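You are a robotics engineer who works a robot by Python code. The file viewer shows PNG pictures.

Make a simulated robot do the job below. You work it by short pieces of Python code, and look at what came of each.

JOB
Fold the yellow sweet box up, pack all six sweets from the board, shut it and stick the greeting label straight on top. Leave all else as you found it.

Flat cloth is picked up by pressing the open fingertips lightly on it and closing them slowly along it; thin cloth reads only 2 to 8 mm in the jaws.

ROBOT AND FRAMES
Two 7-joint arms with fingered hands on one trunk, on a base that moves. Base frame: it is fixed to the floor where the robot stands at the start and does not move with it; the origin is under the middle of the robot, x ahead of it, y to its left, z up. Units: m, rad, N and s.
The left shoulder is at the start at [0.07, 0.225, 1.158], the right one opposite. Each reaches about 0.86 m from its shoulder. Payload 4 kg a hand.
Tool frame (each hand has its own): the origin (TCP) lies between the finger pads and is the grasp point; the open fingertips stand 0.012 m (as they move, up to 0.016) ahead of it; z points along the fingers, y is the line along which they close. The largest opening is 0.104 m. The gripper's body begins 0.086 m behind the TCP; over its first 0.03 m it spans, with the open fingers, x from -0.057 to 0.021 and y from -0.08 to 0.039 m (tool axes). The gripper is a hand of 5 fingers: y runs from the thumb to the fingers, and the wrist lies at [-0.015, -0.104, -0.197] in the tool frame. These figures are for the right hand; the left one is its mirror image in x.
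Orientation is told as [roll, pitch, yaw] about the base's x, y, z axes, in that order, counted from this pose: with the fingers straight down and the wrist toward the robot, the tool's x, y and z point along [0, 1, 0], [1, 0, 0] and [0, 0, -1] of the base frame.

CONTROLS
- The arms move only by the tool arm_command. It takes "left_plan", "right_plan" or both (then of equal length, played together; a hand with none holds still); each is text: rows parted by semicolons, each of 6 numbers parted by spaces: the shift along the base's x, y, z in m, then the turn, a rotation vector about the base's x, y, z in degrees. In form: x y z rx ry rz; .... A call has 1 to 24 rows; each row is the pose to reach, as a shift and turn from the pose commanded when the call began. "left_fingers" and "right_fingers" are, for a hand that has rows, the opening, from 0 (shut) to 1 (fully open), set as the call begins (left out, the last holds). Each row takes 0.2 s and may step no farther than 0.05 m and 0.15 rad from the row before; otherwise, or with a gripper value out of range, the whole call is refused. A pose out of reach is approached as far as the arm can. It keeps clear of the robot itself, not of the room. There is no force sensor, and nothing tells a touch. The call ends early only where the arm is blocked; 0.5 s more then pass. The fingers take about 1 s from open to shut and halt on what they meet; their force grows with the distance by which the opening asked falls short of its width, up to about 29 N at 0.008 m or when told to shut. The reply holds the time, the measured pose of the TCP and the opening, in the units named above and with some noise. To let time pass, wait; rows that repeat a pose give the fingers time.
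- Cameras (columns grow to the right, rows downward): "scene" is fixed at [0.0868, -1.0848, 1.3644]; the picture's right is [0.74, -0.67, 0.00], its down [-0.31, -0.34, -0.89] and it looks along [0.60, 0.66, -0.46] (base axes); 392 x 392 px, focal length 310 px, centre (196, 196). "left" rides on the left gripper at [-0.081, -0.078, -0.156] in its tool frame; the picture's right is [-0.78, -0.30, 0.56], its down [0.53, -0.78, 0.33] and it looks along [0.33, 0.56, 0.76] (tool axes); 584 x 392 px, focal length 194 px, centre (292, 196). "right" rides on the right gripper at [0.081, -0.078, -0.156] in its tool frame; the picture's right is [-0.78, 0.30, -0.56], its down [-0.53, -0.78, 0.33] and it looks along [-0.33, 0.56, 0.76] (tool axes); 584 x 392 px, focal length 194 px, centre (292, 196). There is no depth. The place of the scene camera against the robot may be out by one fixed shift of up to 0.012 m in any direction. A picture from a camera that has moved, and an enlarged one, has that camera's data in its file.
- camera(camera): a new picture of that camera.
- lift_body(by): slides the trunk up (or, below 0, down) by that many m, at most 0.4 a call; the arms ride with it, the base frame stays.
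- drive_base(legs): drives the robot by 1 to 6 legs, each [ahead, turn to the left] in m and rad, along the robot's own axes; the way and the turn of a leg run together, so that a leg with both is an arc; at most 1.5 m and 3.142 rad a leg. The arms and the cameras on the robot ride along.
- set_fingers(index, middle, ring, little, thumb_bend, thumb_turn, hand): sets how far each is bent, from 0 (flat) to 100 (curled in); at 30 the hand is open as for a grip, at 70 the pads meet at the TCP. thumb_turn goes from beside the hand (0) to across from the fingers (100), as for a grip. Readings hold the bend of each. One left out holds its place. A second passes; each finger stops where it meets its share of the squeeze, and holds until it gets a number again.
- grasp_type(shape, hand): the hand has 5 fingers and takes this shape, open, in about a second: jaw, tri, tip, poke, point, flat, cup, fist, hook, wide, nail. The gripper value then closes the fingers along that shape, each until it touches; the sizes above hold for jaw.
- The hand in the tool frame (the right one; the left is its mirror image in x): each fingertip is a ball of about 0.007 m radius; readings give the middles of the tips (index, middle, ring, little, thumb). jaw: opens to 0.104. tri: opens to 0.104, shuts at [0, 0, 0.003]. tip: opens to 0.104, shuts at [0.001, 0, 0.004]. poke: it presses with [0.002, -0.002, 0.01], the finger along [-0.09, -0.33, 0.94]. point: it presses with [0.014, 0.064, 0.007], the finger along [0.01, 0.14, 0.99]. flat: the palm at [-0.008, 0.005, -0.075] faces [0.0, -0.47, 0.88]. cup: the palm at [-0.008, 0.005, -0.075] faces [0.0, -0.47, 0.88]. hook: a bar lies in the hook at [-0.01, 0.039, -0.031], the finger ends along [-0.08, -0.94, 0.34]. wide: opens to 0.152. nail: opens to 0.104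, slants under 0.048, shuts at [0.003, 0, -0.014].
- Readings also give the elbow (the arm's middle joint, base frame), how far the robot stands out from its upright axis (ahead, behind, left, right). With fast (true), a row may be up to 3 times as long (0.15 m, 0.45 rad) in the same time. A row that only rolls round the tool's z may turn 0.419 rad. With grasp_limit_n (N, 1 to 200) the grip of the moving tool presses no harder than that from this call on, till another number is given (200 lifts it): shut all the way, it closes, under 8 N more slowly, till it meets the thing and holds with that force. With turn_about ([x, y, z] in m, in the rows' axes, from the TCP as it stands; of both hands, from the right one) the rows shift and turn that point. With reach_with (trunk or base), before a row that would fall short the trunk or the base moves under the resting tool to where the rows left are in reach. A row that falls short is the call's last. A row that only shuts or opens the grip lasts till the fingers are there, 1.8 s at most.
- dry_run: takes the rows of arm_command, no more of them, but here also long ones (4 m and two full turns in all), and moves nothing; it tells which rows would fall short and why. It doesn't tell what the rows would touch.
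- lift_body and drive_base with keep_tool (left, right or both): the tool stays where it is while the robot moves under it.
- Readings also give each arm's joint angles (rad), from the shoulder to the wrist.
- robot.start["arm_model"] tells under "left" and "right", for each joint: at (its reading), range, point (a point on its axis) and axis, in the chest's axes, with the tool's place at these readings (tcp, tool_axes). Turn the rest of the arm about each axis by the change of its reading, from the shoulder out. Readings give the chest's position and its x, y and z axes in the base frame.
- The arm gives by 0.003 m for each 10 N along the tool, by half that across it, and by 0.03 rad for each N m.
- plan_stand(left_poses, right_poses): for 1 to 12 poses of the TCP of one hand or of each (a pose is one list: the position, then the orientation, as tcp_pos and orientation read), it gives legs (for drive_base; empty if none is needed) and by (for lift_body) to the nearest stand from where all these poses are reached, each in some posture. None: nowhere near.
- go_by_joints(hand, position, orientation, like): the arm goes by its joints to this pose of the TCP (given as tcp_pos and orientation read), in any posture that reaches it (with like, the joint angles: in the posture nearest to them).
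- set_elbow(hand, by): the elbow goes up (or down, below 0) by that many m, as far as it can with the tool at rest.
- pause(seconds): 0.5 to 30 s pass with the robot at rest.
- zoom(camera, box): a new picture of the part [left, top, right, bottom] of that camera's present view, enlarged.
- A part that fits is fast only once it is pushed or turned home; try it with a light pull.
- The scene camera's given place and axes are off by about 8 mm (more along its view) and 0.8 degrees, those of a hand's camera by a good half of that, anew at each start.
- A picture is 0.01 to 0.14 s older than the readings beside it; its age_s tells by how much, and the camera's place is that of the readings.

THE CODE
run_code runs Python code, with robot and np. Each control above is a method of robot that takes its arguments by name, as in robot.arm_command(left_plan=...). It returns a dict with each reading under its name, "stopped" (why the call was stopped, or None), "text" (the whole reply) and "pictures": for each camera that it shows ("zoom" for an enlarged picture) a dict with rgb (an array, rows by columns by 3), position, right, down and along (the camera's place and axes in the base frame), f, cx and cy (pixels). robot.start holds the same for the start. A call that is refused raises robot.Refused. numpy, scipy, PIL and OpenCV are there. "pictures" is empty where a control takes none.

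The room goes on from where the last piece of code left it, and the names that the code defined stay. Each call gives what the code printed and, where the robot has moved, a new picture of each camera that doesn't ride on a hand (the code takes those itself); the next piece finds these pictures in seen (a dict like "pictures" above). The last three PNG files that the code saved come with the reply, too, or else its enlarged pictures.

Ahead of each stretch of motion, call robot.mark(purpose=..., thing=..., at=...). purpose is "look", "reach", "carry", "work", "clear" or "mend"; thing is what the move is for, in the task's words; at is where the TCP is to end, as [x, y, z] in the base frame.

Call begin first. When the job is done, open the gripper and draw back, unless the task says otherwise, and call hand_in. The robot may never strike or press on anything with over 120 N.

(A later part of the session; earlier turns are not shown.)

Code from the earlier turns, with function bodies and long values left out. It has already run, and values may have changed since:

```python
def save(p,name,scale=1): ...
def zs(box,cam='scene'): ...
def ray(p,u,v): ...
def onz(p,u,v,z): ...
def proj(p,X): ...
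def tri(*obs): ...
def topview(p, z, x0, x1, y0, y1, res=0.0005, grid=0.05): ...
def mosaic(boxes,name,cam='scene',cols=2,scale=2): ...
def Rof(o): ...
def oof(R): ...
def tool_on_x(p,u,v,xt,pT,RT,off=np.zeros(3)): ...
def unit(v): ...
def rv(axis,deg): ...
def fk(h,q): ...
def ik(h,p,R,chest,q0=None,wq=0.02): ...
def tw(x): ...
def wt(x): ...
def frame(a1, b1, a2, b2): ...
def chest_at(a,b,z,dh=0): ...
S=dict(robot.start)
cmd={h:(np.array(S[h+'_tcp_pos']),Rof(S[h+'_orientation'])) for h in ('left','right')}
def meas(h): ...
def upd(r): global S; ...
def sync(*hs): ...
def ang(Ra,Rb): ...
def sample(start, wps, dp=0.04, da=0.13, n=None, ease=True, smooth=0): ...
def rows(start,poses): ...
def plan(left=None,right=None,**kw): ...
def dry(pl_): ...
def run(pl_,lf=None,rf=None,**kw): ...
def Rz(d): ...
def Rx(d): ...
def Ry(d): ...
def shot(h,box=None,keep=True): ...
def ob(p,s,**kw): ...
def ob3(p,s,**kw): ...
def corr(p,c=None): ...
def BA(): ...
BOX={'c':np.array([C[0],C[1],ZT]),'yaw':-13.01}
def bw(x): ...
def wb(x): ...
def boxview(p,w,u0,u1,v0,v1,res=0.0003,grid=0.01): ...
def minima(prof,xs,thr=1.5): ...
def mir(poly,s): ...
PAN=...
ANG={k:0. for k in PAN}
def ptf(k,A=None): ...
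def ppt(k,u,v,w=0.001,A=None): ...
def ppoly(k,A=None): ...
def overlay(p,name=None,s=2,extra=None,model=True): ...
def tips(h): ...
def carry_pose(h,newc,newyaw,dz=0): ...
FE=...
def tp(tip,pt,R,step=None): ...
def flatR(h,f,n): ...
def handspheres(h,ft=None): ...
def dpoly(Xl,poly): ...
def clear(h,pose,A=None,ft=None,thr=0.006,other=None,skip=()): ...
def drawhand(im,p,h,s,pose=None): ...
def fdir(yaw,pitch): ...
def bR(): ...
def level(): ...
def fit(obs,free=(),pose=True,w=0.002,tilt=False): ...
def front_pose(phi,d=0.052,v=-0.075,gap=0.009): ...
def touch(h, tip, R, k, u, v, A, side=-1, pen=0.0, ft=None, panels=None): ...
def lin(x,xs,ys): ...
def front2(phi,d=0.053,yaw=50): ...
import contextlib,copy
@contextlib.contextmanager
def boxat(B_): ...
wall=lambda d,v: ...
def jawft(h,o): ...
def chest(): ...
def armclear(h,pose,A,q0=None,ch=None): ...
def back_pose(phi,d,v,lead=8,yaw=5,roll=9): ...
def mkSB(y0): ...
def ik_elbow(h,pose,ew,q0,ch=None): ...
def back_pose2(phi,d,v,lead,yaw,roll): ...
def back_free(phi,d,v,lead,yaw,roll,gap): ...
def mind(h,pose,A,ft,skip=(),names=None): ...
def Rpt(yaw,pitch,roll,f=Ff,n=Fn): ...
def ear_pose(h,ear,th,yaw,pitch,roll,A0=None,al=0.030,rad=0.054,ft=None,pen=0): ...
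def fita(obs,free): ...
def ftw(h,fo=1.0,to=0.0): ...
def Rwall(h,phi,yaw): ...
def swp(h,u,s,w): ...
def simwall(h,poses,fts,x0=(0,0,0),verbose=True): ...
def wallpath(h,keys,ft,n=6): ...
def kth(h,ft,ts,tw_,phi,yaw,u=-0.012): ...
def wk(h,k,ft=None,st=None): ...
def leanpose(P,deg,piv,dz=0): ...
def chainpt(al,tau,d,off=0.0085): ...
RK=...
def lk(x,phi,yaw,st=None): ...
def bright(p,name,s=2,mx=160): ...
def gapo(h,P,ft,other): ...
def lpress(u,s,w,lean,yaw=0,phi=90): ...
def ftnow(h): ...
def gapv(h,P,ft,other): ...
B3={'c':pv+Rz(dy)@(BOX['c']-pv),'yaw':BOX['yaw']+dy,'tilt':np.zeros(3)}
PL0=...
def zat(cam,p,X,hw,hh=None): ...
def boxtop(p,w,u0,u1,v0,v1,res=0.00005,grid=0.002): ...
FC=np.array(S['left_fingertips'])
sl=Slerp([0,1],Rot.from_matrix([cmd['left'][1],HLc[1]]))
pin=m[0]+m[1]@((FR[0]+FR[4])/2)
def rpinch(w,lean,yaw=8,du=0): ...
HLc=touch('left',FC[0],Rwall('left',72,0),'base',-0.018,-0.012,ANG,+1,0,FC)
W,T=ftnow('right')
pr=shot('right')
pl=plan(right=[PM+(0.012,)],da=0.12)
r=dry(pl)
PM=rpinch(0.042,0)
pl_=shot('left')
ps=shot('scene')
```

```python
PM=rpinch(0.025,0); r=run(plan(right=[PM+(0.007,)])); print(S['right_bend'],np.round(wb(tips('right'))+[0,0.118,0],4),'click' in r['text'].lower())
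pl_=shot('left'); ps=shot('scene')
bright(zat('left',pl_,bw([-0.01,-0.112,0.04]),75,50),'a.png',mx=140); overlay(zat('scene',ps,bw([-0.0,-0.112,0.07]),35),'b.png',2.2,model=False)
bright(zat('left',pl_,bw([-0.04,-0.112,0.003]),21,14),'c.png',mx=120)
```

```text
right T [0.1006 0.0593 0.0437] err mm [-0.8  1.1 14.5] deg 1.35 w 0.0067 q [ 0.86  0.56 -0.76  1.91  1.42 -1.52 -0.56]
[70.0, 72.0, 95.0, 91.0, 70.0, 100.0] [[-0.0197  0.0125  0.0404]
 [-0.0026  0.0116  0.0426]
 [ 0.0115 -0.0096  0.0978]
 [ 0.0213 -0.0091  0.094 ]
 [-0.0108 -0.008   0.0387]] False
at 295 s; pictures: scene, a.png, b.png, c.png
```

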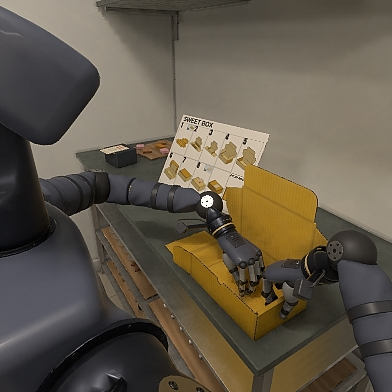

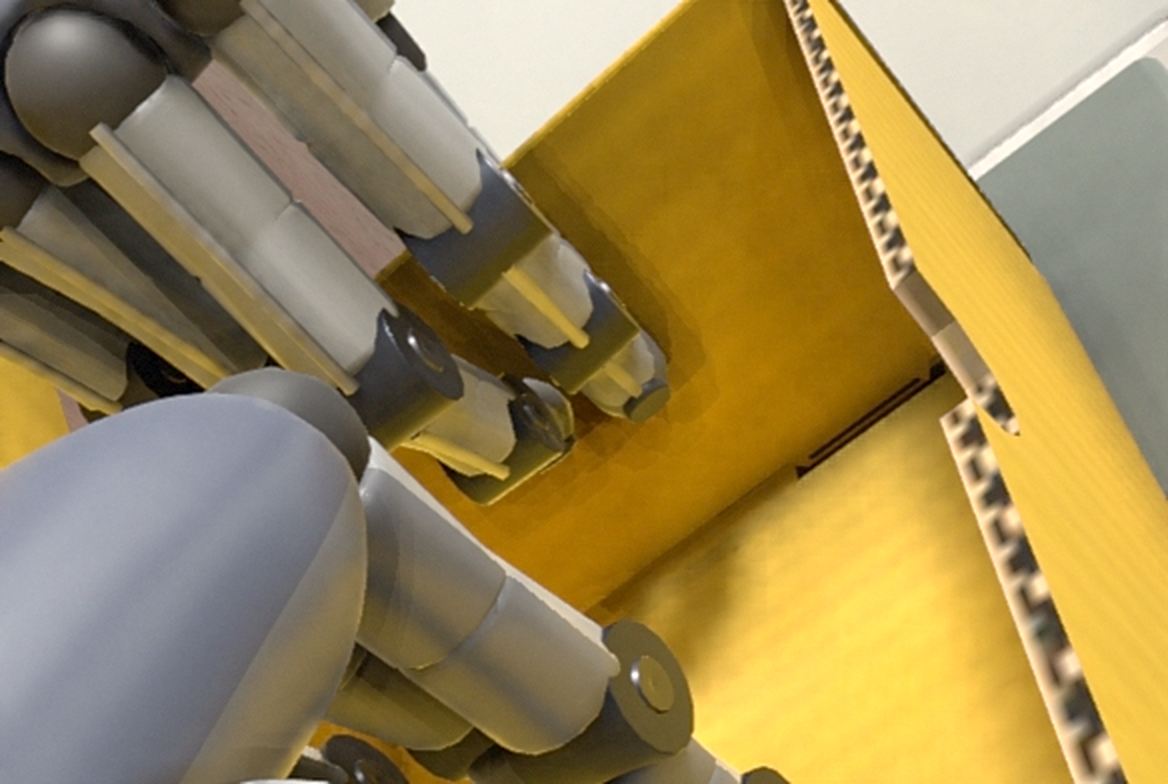

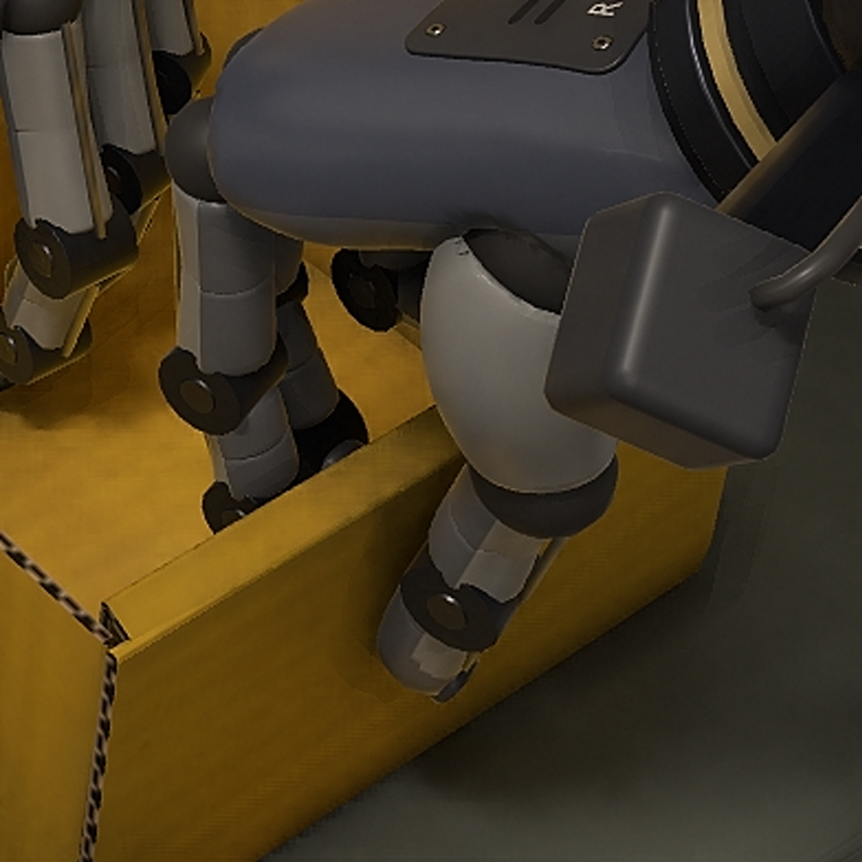

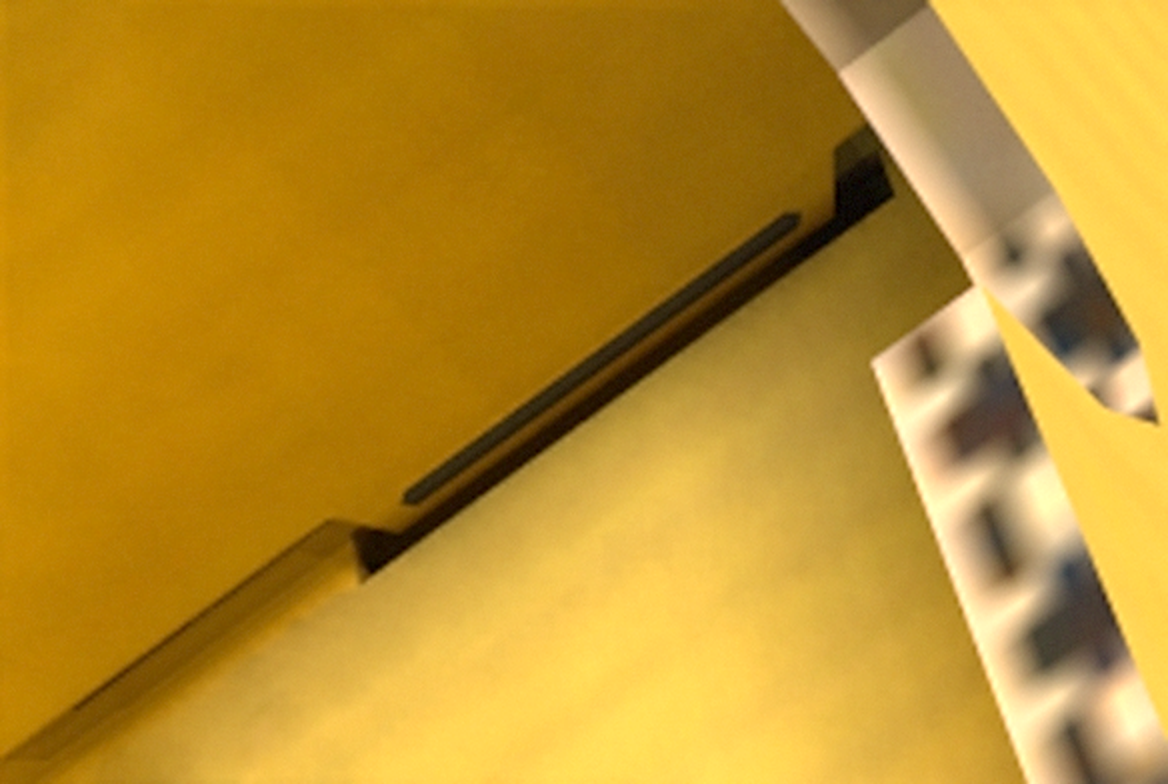

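```python
PM=rpinch(0.012,0); r=run(plan(right=[PM+(0.007,)])); print(S['right_bend'],np.round(wb(tips('right'))+[0,0.118,0],4),'click' in r['text'].lower())
pl_=shot('left'); ps=shot('scene')
overlay(zat('scene',ps,bw([-0.0,-0.112,0.07]),35),'b.png',2.2,model=False)
bright(zat('left',pl_,bw([-0.04,-0.112,0.003]),21,14),'c.png',mx=120)
```

```text
right T [0.1021 0.0626 0.0404] err mm [ 0.8  4.4 24.2] deg 2.29 w 0.0074 q [ 0.85  0.56 -0.77  1.91  1.4  -1.5  -0.57]
[71.0, 72.0, 97.0, 94.0, 70.0, 100.0] [[-0.0178  0.013   0.0376]
 [-0.0008  0.0139  0.0402]
 [ 0.0127 -0.0055  0.0992]
 [ 0.0232 -0.0035  0.0989]
 [-0.0094 -0.0079  0.0355]] False
at 296 s; pictures: scene, b.png, c.png
```

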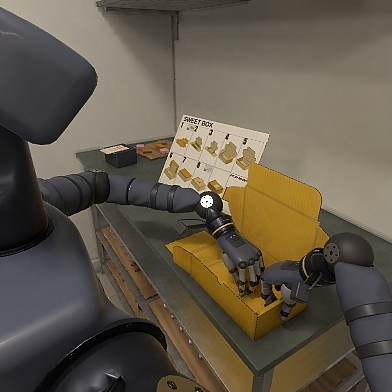

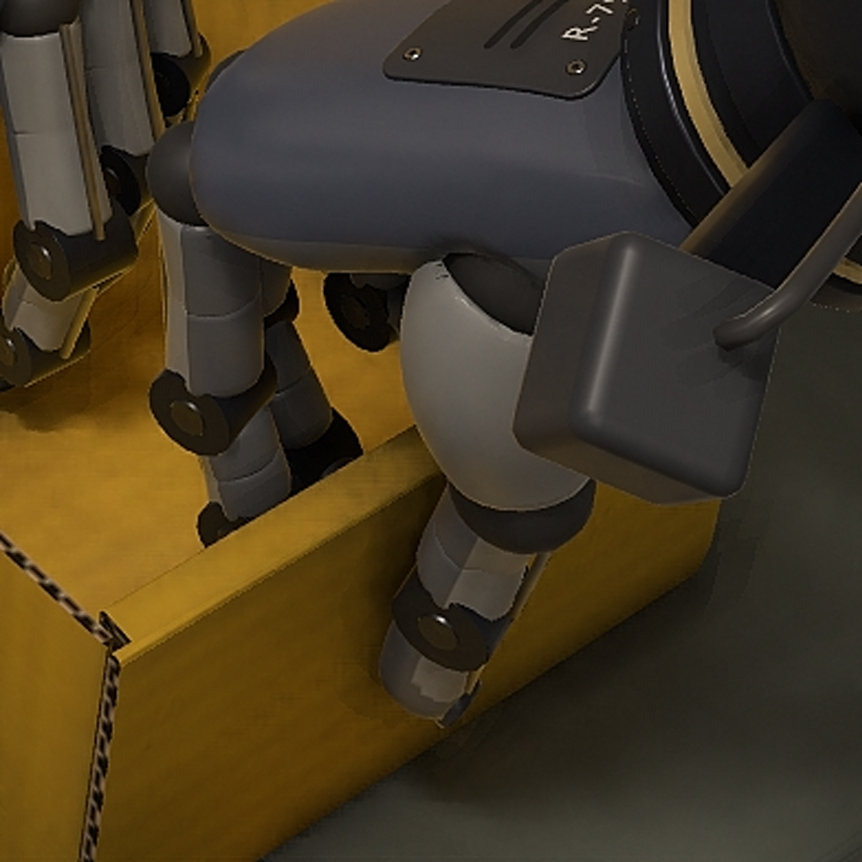

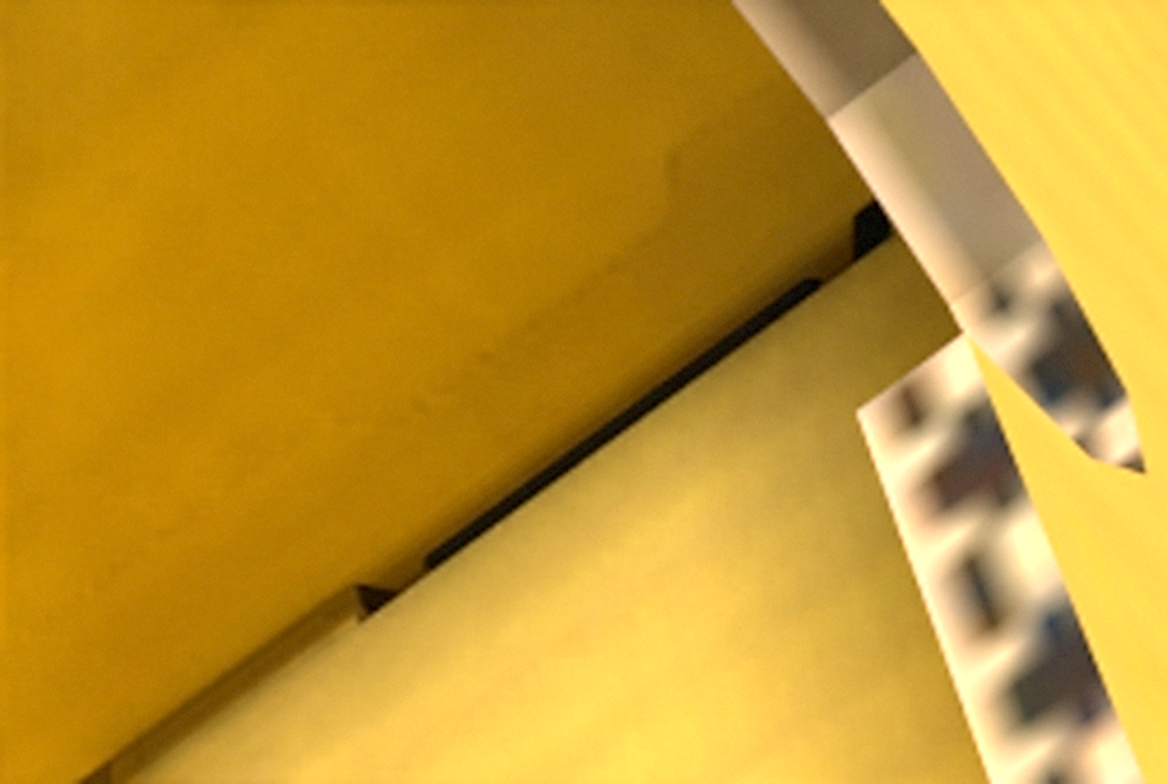

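```python
ANG.update(topR=89,inR=91,front=90,back=90,lid=3)
PN_=rpinch(0.0375,0)
Ls=[cmd['left']]*2+sample(cmd['left'],[(HLc[0]+bR()@[0,0.03,0.02],HLc[1],0.03),(bw([-0.008,0.15,0.05]),sl(0.5).as_matrix(),0.047),PL0])
pvw=pin.copy(); rot=22
PRr=(pvw+Rz(rot)@(PN_[0]-pvw),Rz(rot)@PN_[1])
Rs=sample(cmd['right'],[PN_+(0.01,)],n=3); Rs=Rs+[PN_]*(len(Ls)-len(Rs)-1); R2=sample(PN_,[PRr],da=0.07); Rs=Rs+R2; Ls=Ls+[PL0]*(len(Rs)-len(Ls))
pl={'left':Ls,'right':Rs}; print([clear('left',P,ANG,FC,thr=0.006) for P in Ls[3:]]); r=dry(pl)
if 'fall short' not in r['text']:
    robot.mark(purpose='carry',thing='sweet box',at=PRr[0].tolist())
    run(pl); BOX.update(copy.deepcopy(B3)); print(S['right_bend'])
    ps=shot('scene',[110,150,372,392]); pl_=shot('left'); pr=shot('right')
    overlay(ps,'a.png',2.8); overlay(pl_,'b.png',2); overlay(pr,'c.png',2)
```

```text
['', '', '', '', '', '', '', '', '', '', '', '', '', '']
dry(17 rows): every row is in reach
left fingertips at the last pose, as now bent (base frame): [[0.585, -0.455, 0.857], [0.602, -0.455, 0.859], [0.619, -0.447, 0.861], [0.634, -0.446, 0.873], [0.594, -0.455, 0.863]]
right fingertips at the last pose, as now bent (base frame): [[0.513, -0.846, 0.86], [0.529, -0.841, 0.863], [0.549, -0.856, 0.921], [0.559, -0.851, 0.92], [0.526, -0.864, 0.858]]
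left T [0.1049 0.4616 0.0376] err mm [ 1.   1.  -1.9] deg 0.47 w 0.0 q [ 0.96  1.2  -1.12  1.3   2.64 -1.3  -1.67]
right T [0.1006 0.0596 0.0438] err mm [0.5 0.5 2.1] deg 0.86 w 0.0077 q [ 0.93  0.48 -0.79  1.74  1.6  -1.67 -0.91]
[68.0, 72.0, 97.0, 100.0, 70.0, 100.0]
at 301 s; pictures: scene, a.png, b.png, c.png
```

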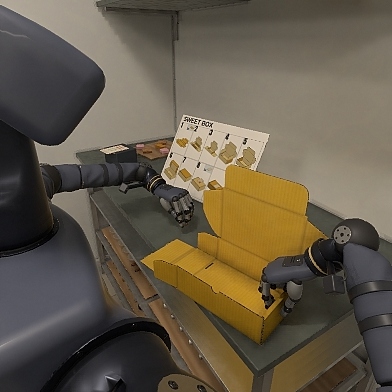

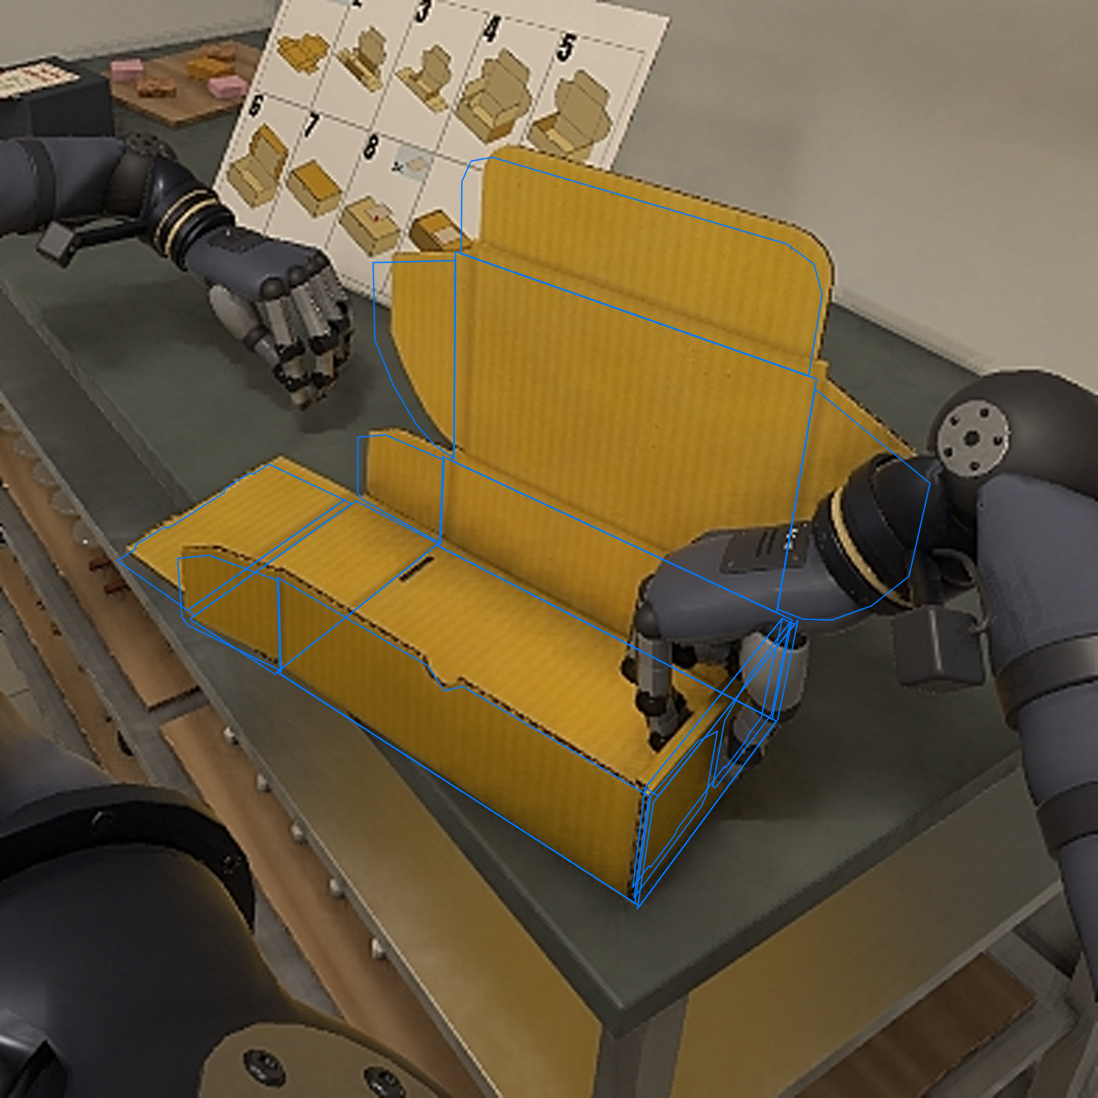

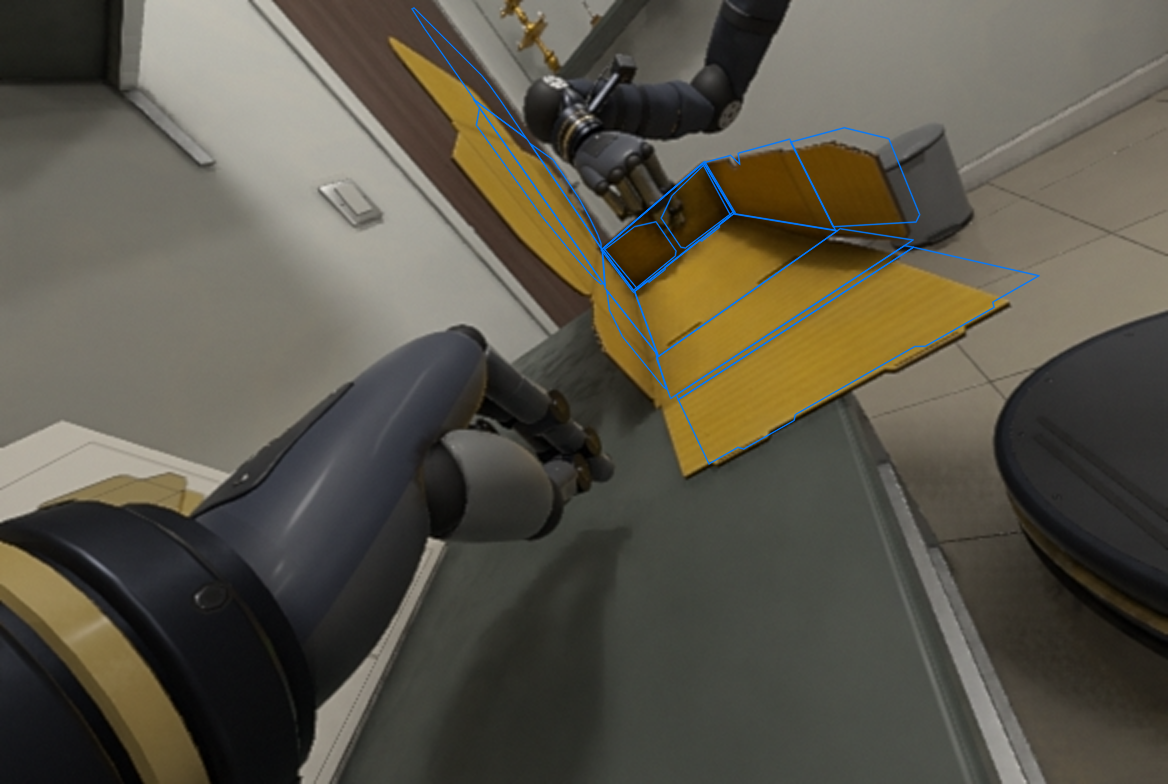

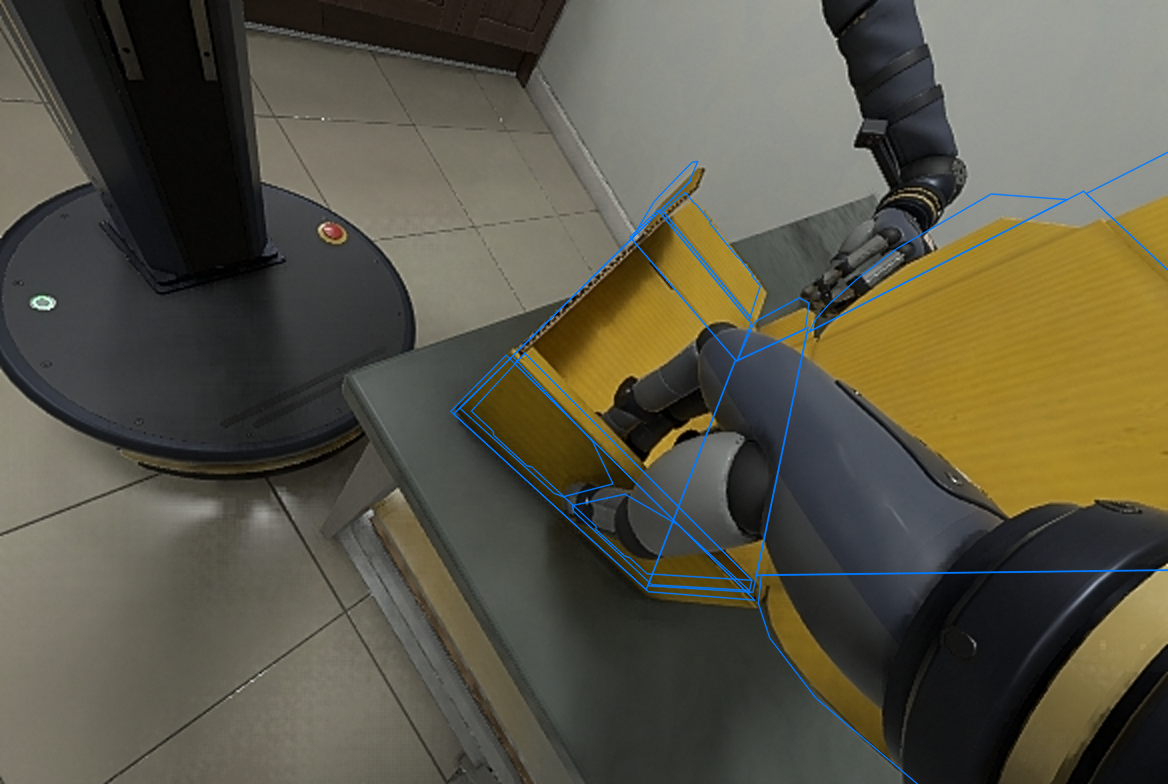

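```python
import inspect
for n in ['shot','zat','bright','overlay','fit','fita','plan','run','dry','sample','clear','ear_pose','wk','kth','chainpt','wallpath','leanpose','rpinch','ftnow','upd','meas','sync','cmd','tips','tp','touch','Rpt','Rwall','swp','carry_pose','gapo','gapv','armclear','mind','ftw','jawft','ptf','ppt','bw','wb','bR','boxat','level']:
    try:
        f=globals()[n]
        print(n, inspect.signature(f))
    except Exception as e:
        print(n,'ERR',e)
print(BOX, ANG)
print(RK)
ps=shot('scene'); pl_=shot('left'); pr_=shot('right')
bright(ps,'a.png',2); bright(pl_,'b.png',2); bright(pr_,'c.png',2)
```

```text
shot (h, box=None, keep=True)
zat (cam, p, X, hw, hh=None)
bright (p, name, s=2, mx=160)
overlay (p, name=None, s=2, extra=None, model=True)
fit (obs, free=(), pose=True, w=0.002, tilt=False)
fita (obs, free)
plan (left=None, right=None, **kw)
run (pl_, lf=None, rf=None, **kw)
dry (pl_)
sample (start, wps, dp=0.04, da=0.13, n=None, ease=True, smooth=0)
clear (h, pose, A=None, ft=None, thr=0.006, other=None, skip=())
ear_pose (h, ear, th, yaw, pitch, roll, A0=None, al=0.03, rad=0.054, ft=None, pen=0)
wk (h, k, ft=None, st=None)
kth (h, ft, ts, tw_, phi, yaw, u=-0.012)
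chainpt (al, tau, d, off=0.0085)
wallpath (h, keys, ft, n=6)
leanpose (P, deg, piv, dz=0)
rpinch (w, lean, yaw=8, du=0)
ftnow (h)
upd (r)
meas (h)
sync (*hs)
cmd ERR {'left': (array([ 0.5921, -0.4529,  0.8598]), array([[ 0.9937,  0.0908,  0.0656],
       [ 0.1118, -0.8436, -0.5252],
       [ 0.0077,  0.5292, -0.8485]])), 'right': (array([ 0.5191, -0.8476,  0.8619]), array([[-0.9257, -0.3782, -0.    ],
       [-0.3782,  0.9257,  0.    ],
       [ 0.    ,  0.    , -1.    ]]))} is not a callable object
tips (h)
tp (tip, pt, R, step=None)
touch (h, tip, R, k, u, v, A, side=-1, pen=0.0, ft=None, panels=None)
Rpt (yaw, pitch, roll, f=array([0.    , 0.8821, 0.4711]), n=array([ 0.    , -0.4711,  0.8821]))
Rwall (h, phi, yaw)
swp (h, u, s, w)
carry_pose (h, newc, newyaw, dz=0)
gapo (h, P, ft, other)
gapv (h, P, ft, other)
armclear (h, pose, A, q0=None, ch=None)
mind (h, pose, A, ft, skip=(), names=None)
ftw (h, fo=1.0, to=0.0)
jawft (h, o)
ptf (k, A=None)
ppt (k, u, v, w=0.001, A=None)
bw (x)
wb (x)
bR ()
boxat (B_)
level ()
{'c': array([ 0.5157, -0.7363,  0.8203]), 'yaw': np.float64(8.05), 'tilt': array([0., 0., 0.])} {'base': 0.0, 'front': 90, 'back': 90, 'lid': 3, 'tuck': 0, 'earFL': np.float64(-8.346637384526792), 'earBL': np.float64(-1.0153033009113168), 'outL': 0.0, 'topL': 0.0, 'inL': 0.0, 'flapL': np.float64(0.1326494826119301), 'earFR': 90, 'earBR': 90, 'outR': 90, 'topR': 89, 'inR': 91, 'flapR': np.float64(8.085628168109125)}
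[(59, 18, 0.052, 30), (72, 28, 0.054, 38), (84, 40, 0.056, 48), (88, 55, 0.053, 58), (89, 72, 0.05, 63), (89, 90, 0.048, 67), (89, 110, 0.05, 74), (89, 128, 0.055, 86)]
at 301 s; pictures: a.png, b.png, c.png
```

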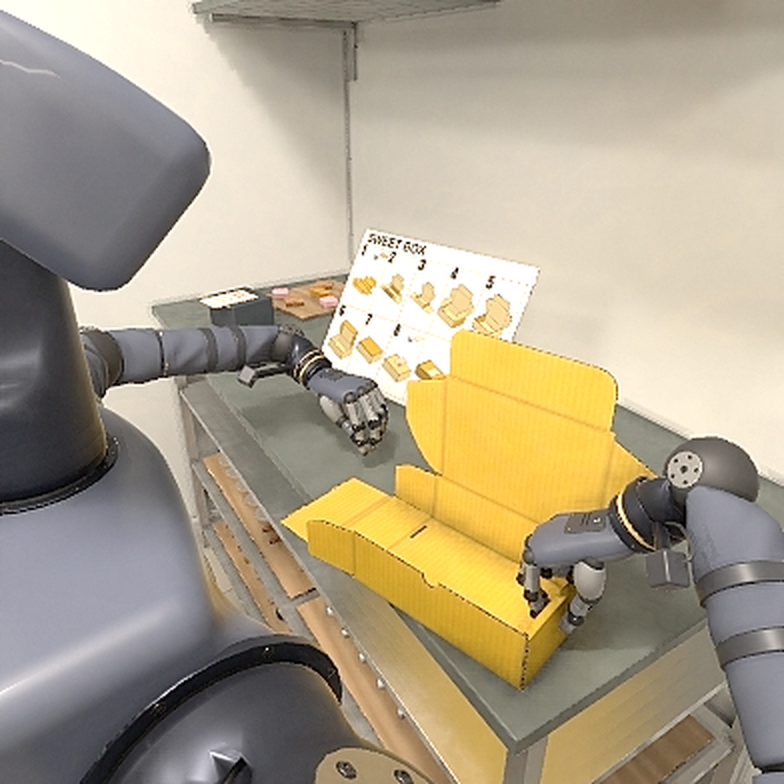

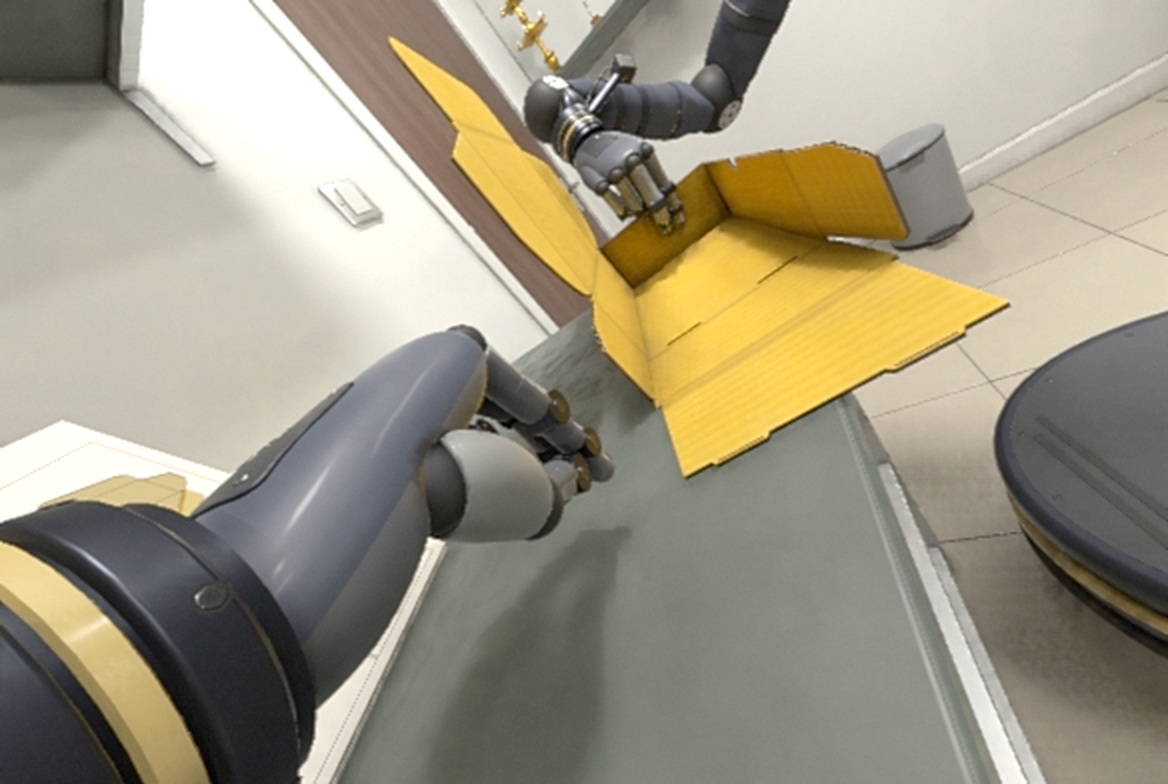

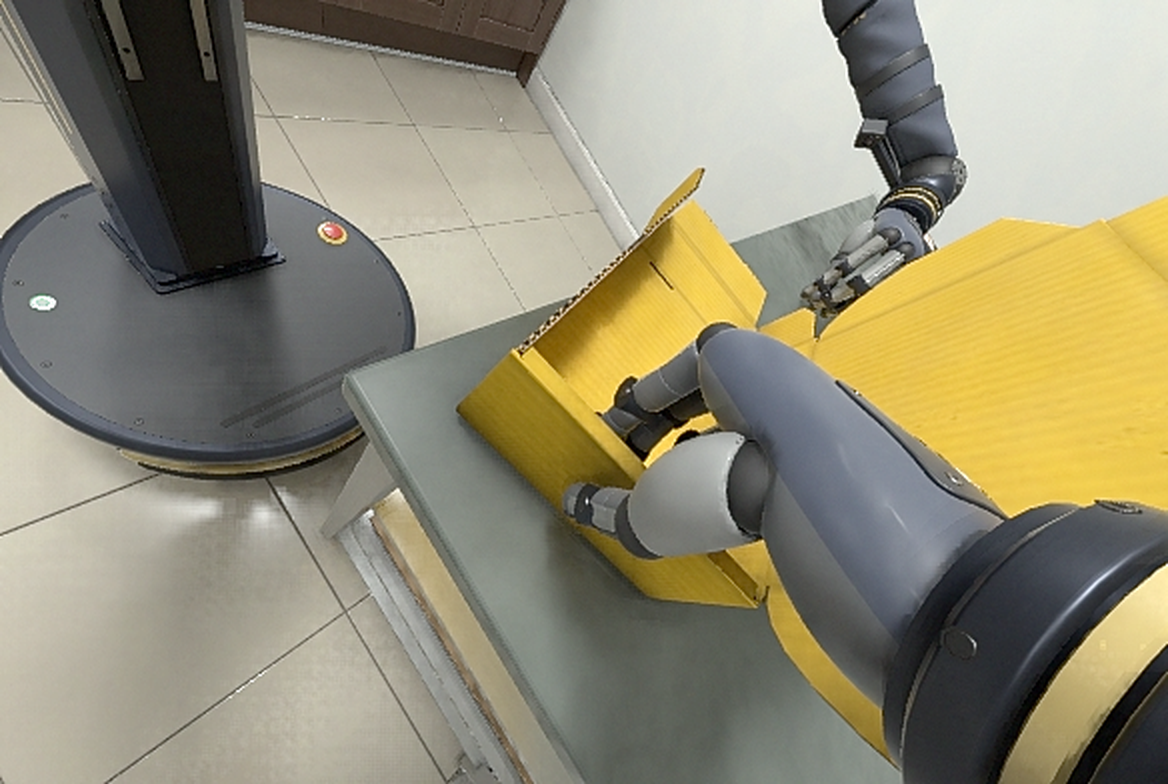

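```python
print(S.keys())
print({k:(v if not isinstance(v,dict) else list(v.keys())) for k,v in S.items() if k not in('text','pictures')})
print(PAN)
print(FE)
z=shot('left',[285,75,375,155]); bright(z,'a.png',2,mx=110)
```

```text
dict_keys(['stopped', 'text', 'clock', 'left_tcp_pos', 'left_orientation', 'left_gripper_width', 'left_shape', 'left_bend', 'left_fingertips', 'left_joint angles', 'left_elbow', 'right_tcp_pos', 'right_orientation', 'right_gripper_width', 'right_shape', 'right_bend', 'right_fingertips', 'right_joint angles', 'right_elbow', 'trunk travel left (down, up)', 'robot x, y, heading', 'stands out', 'chest position', 'chest axes', 'pictures', 'arm_model', "left joints allow a turn about the tool's z of", "right joints allow a turn about the tool's z of", 'left hand out of reach, approached as far as the arm can', 'right hand out of reach, approached as far as the arm can'])
{'stopped': None, 'clock': 300.7, 'left_tcp_pos': [0.5933, -0.452, 0.8579], 'left_orientation': [0.01, -0.563, -1.458], 'left_gripper_width': 0.0, 'left_shape': 'jaw', 'left_bend': [71.0, 71.0, 73.0, 71.0, 74.0, 100.0], 'left_fingertips': [[-0.0065, 0.0004, 0.0029], [0.009, 0.0038, 0.0035], [0.0275, -0.0016, -0.0022], [0.0426, 0.0057, -0.0115], [0.0012, 0.0052, -0.0006]], 'left_joint angles': [0.96, 1.196, -1.115, 1.297, 2.635, -1.302, -1.667], 'left_elbow': [0.2789, -0.245, 1.0261], 'right_tcp_pos': [0.5196, -0.8472, 0.8641], 'right_orientation': [0.0, -0.003, 1.944], 'right_gripper_width': 0.0077, 'right_shape': 'fingers', 'right_bend': [68.0, 72.0, 97.0, 100.0, 70.0, 100.0], 'right_fingertips': [[0.0057, 0.0083, 0.0042], [-0.0111, 0.002, 0.0011], [-0.027, -0.0163, -0.0572], [-0.0358, -0.0102, -0.0675], [-0.0002, -0.0138, 0.0028]], 'right_joint angles': [0.934, 0.483, -0.794, 1.74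, 1.599, -1.674, -0.913], 'right_elbow': [0.3783, -1.1429, 0.9322], 'trunk travel left (down, up)': [-0.594, 0.346], 'robot x, y, heading': [0.0709, -0.7656, -0.034], 'stands out': [0.568, 0.27, 0.592, 0.444], 'chest position': [0.0728, -0.7656, 1.097], 'chest axes': [[0.9994, -0.0356, -0.0002], [0.0356, 0.9994, -0.0001], [0.0002, 0.0001, 1.0]], 'arm_model': ['left', 'right'], "left joints allow a turn about the tool's z of": [1.745, -1.047], "right joints allow a turn about the tool's z of": [3.316, -2.443], 'left hand out of reach, approached as far as the arm can': 'row 1', 'right hand out of reach, approached as far as the arm can': 'row 13 (row 13: joint 4 at its end (1 is at the shoulder); short by 0.012 m and 0.0 rad)'}
{'base': (None, None, None, [(-0.076, -0.118), (0.076, -0.118), (0.076, 0.118), (-0.076, 0.118)]), 'front': ('base', (-0.076, 0), (0, 1, 0), [(-0.076, -0.1155), (-0.147, -0.1155), (-0.147, -0.011), (-0.137, 0), (-0.147, 0.011), (-0.147, 0.1155), (-0.076, 0.1155)]), 'back': ('base', (0.076, 0), (0, -1, 0), [(0.076, -0.1155), (0.1472, -0.1155), (0.1472, 0.1155), (0.076, 0.1155)]), 'lid': ('back', (0.1472, 0), (0, -1, 0), [(0.1472, -0.107), (0.2968, -0.107), (0.2968, 0.107), (0.1472, 0.107)]), 'tuck': ('lid', (0.2968, 0), (0, -1, 0), [(0.2968, -0.103), (0.342, -0.103), (0.356, -0.097), (0.362, -0.083), (0.362, 0.083), (0.356, 0.097), (0.342, 0.103), (0.2968, 0.103)]), 'earFL': ('front', (0, 0.1147), (1, 0, 0), [(-0.079, 0.1147), (-0.0805, 0.183), (-0.085, 0.187), (-0.1293, 0.187), (-0.1418, 0.163), (-0.145, 0.1147)]), 'earBL': ('back', (0, 0.1147), (1, 0, 0), [(0.079, 0.1147), (0.0805, 0.183), (0.085, 0.187), (0.13, 0.187), (0.1425, 0.163), (0.145, 0.1147)]), 'outL': ('base', (0, 0.118), (1, 0, 0), [(-0.078, 0.118), (-0.078, 0.1892), (0.078, 0.1892),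 (0.078, 0.118)]), 'topL': ('outL', (0, 0.1892), (1, 0, 0), [(-0.0735, 0.1892), (-0.0735, 0.196), (0.0735, 0.196), (0.0735, 0.1892)]), 'inL': ('topL', (0, 0.196), (1, 0, 0), [(-0.0735, 0.196), (-0.0707, 0.265), (-0.055, 0.265), (-0.053, 0.268), (-0.028, 0.268), (-0.026, 0.265), (0.026, 0.265), (0.028, 0.268), (0.053, 0.268), (0.055, 0.265), (0.0707, 0.265), (0.0735, 0.196)]), 'flapL': ('lid', (0, 0.107), (1, 0, 0), [(0.1498, 0.107), (0.153, 0.122), (0.163, 0.137), (0.185, 0.155), (0.2136, 0.1693), (0.2693, 0.169), (0.291, 0.107)]), 'earFR': ('front', (0, -0.1147), (-1, 0, 0), [(-0.079, -0.1147), (-0.0805, -0.183), (-0.085, -0.187), (-0.1293, -0.187), (-0.1418, -0.163), (-0.145, -0.1147)]), 'earBR': ('back', (0, -0.1147), (-1, 0, 0), [(0.079, -0.1147), (0.0805, -0.183), (0.085, -0.187), (0.13, -0.187), (0.1425, -0.163), (0.145, -0.1147)]), 'outR': ('base', (0, -0.118), (-1, 0, 0), [(-0.078, -0.118), (-0.078, -0.1892), (0.078, -0.1892), (0.078, -0.118)]), 'topR': ('outR', (0, -0.1892), (-1, 0, 0), [(-0.0735, -0.1892), (-0.0735, -0.196), (0.0735, -0.196), (0.0735, -0.1892)]), 'inR': ('topR', (0, -0.196), (-1, 0, 0), [(-0.0735, -0.196), (-0.0707, -0.265), (-0.055, -0.265), (-0.053, -0.268), (-0.028, -0.268), (-0.026, -0.265), (0.026, -0.265), (0.028, -0.268), (0.053, -0.268), (0.055, -0.265), (0.0707, -0.265), (0.0735, -0.196)]), 'flapR': ('lid', (0, -0.107), (-1, 0, 0), [(0.1498, -0.107), (0.153, -0.122), (0.163, -0.137), (0.185, -0.155), (0.2136, -0.1693), (0.2693, -0.169), (0.291, -0.107)])}
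{'inLf': ('inL', -0.0707, 0.265), 'inLb': ('inL', 0.0707, 0.265), 'inRf': ('inR', -0.0707, -0.265), 'inRb': ('inR', 0.0707, -0.265), 'earFL': ('earFL', -0.1293, 0.187), 'earFR': ('earFR', -0.1293, -0.187), 'earBL': ('earBL', 0.13, 0.187), 'earBR': ('earBR', 0.13, -0.187), 'earFLc': ('earFL', -0.1418, 0.163), 'earFRc': ('earFR', -0.1418, -0.163), 'earBLc': ('earBL', 0.1425, 0.163), 'earBRc': ('earBR', 0.1425, -0.163), 'earFLi': ('earFL', -0.085, 0.187), 'earFRi': ('earFR', -0.085, -0.187), 'earBLi': ('earBL', 0.085, 0.187), 'earBRi': ('earBR', 0.085, -0.187), 'slotLf': ('base', -0.0405, 0.1118), 'slotLb': ('base', 0.0405, 0.1118), 'slotRf': ('base', -0.0405, -0.1118), 'slotRb': ('base', 0.0405, -0.1118), 'cutFL': ('base', -0.078, 0.116), 'cutFR': ('base', -0.078, -0.116), 'cutBL': ('base', 0.0785, 0.116), 'cutBR': ('base', 0.0785, -0.116), 'frontL': ('front', -0.147, 0.1155), 'frontR': ('front', -0.147, -0.1155), 'notch': ('front', -0.137, 0), 'flapL': ('flapL', 0.2693, 0.169), 'flapR': ('flapR', 0.2693, -0.169), 'flapL2': ('flapL', 0.2136, 0.1693), 'flapR2': ('flapR', 0.2136, -0.1693), 'cutLidR': ('back', 0.1485, -0.109), 'cutLidL': ('back', 0.1485, 0.109), 'lidRf': ('lid', 0.2975, -0.107), 'lidLf': ('lid', 0.2975, 0.107), 'outRf': ('outR', -0.078, -0.19), 'outRb': ('outR', 0.078, -0.19), 'outLf': ('outL', -0.078, 0.19), 'outLb': ('outL', 0.078, 0.19), 'tuckR': ('tuck', 0.356, -0.097), 'tuckL': ('tuck', 0.356, 0.097), 'backR': ('back', 0.1472, -0.1155), 'backL': ('back', 0.1472, 0.1155), 'notchL': ('front', -0.147, 0.011), 'notchR': ('front', -0.147, -0.011)}
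at 301 s; pictures: a.png
```

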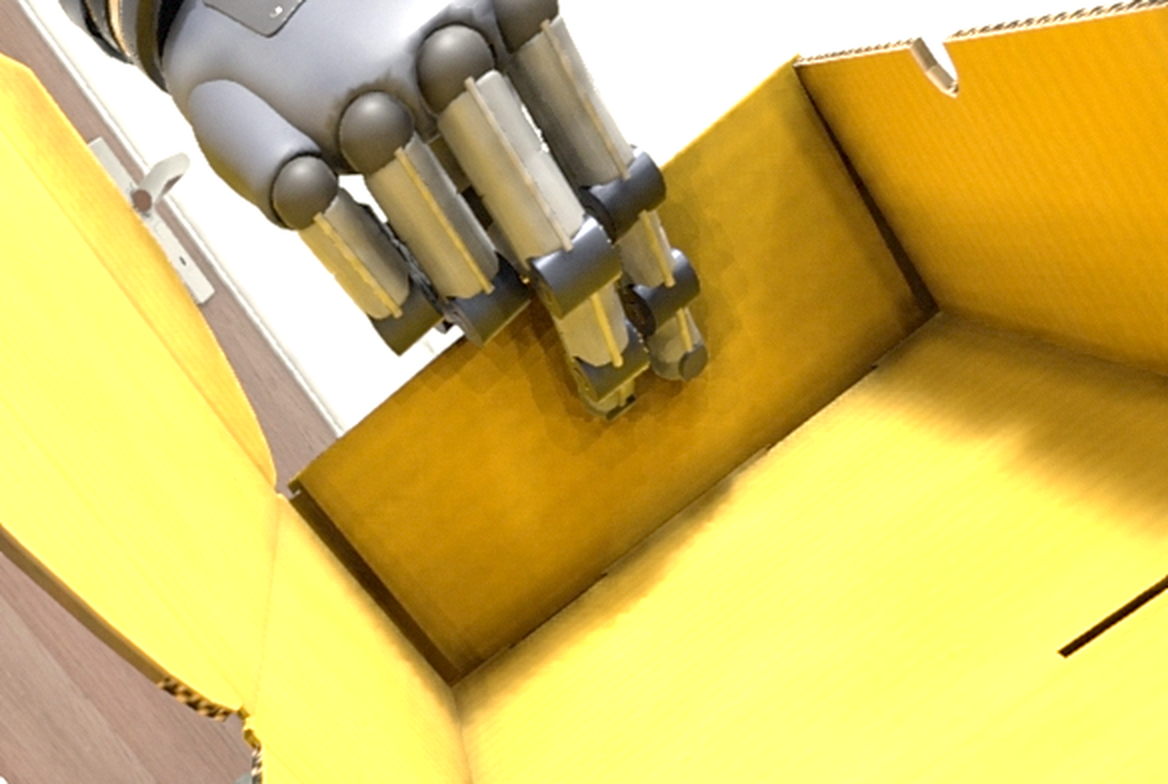

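```python
overlay(pl_,'a.png',2); 
zs=shot('scene',[130,150,330,350]); overlay(zs,'b.png',3,model=False)
overlay(pr_,'c.png',2)
print(zs['rgb'].shape)
```

```text
(392, 392, 3)
at 301 s; pictures: a.png, b.png, c.png
```

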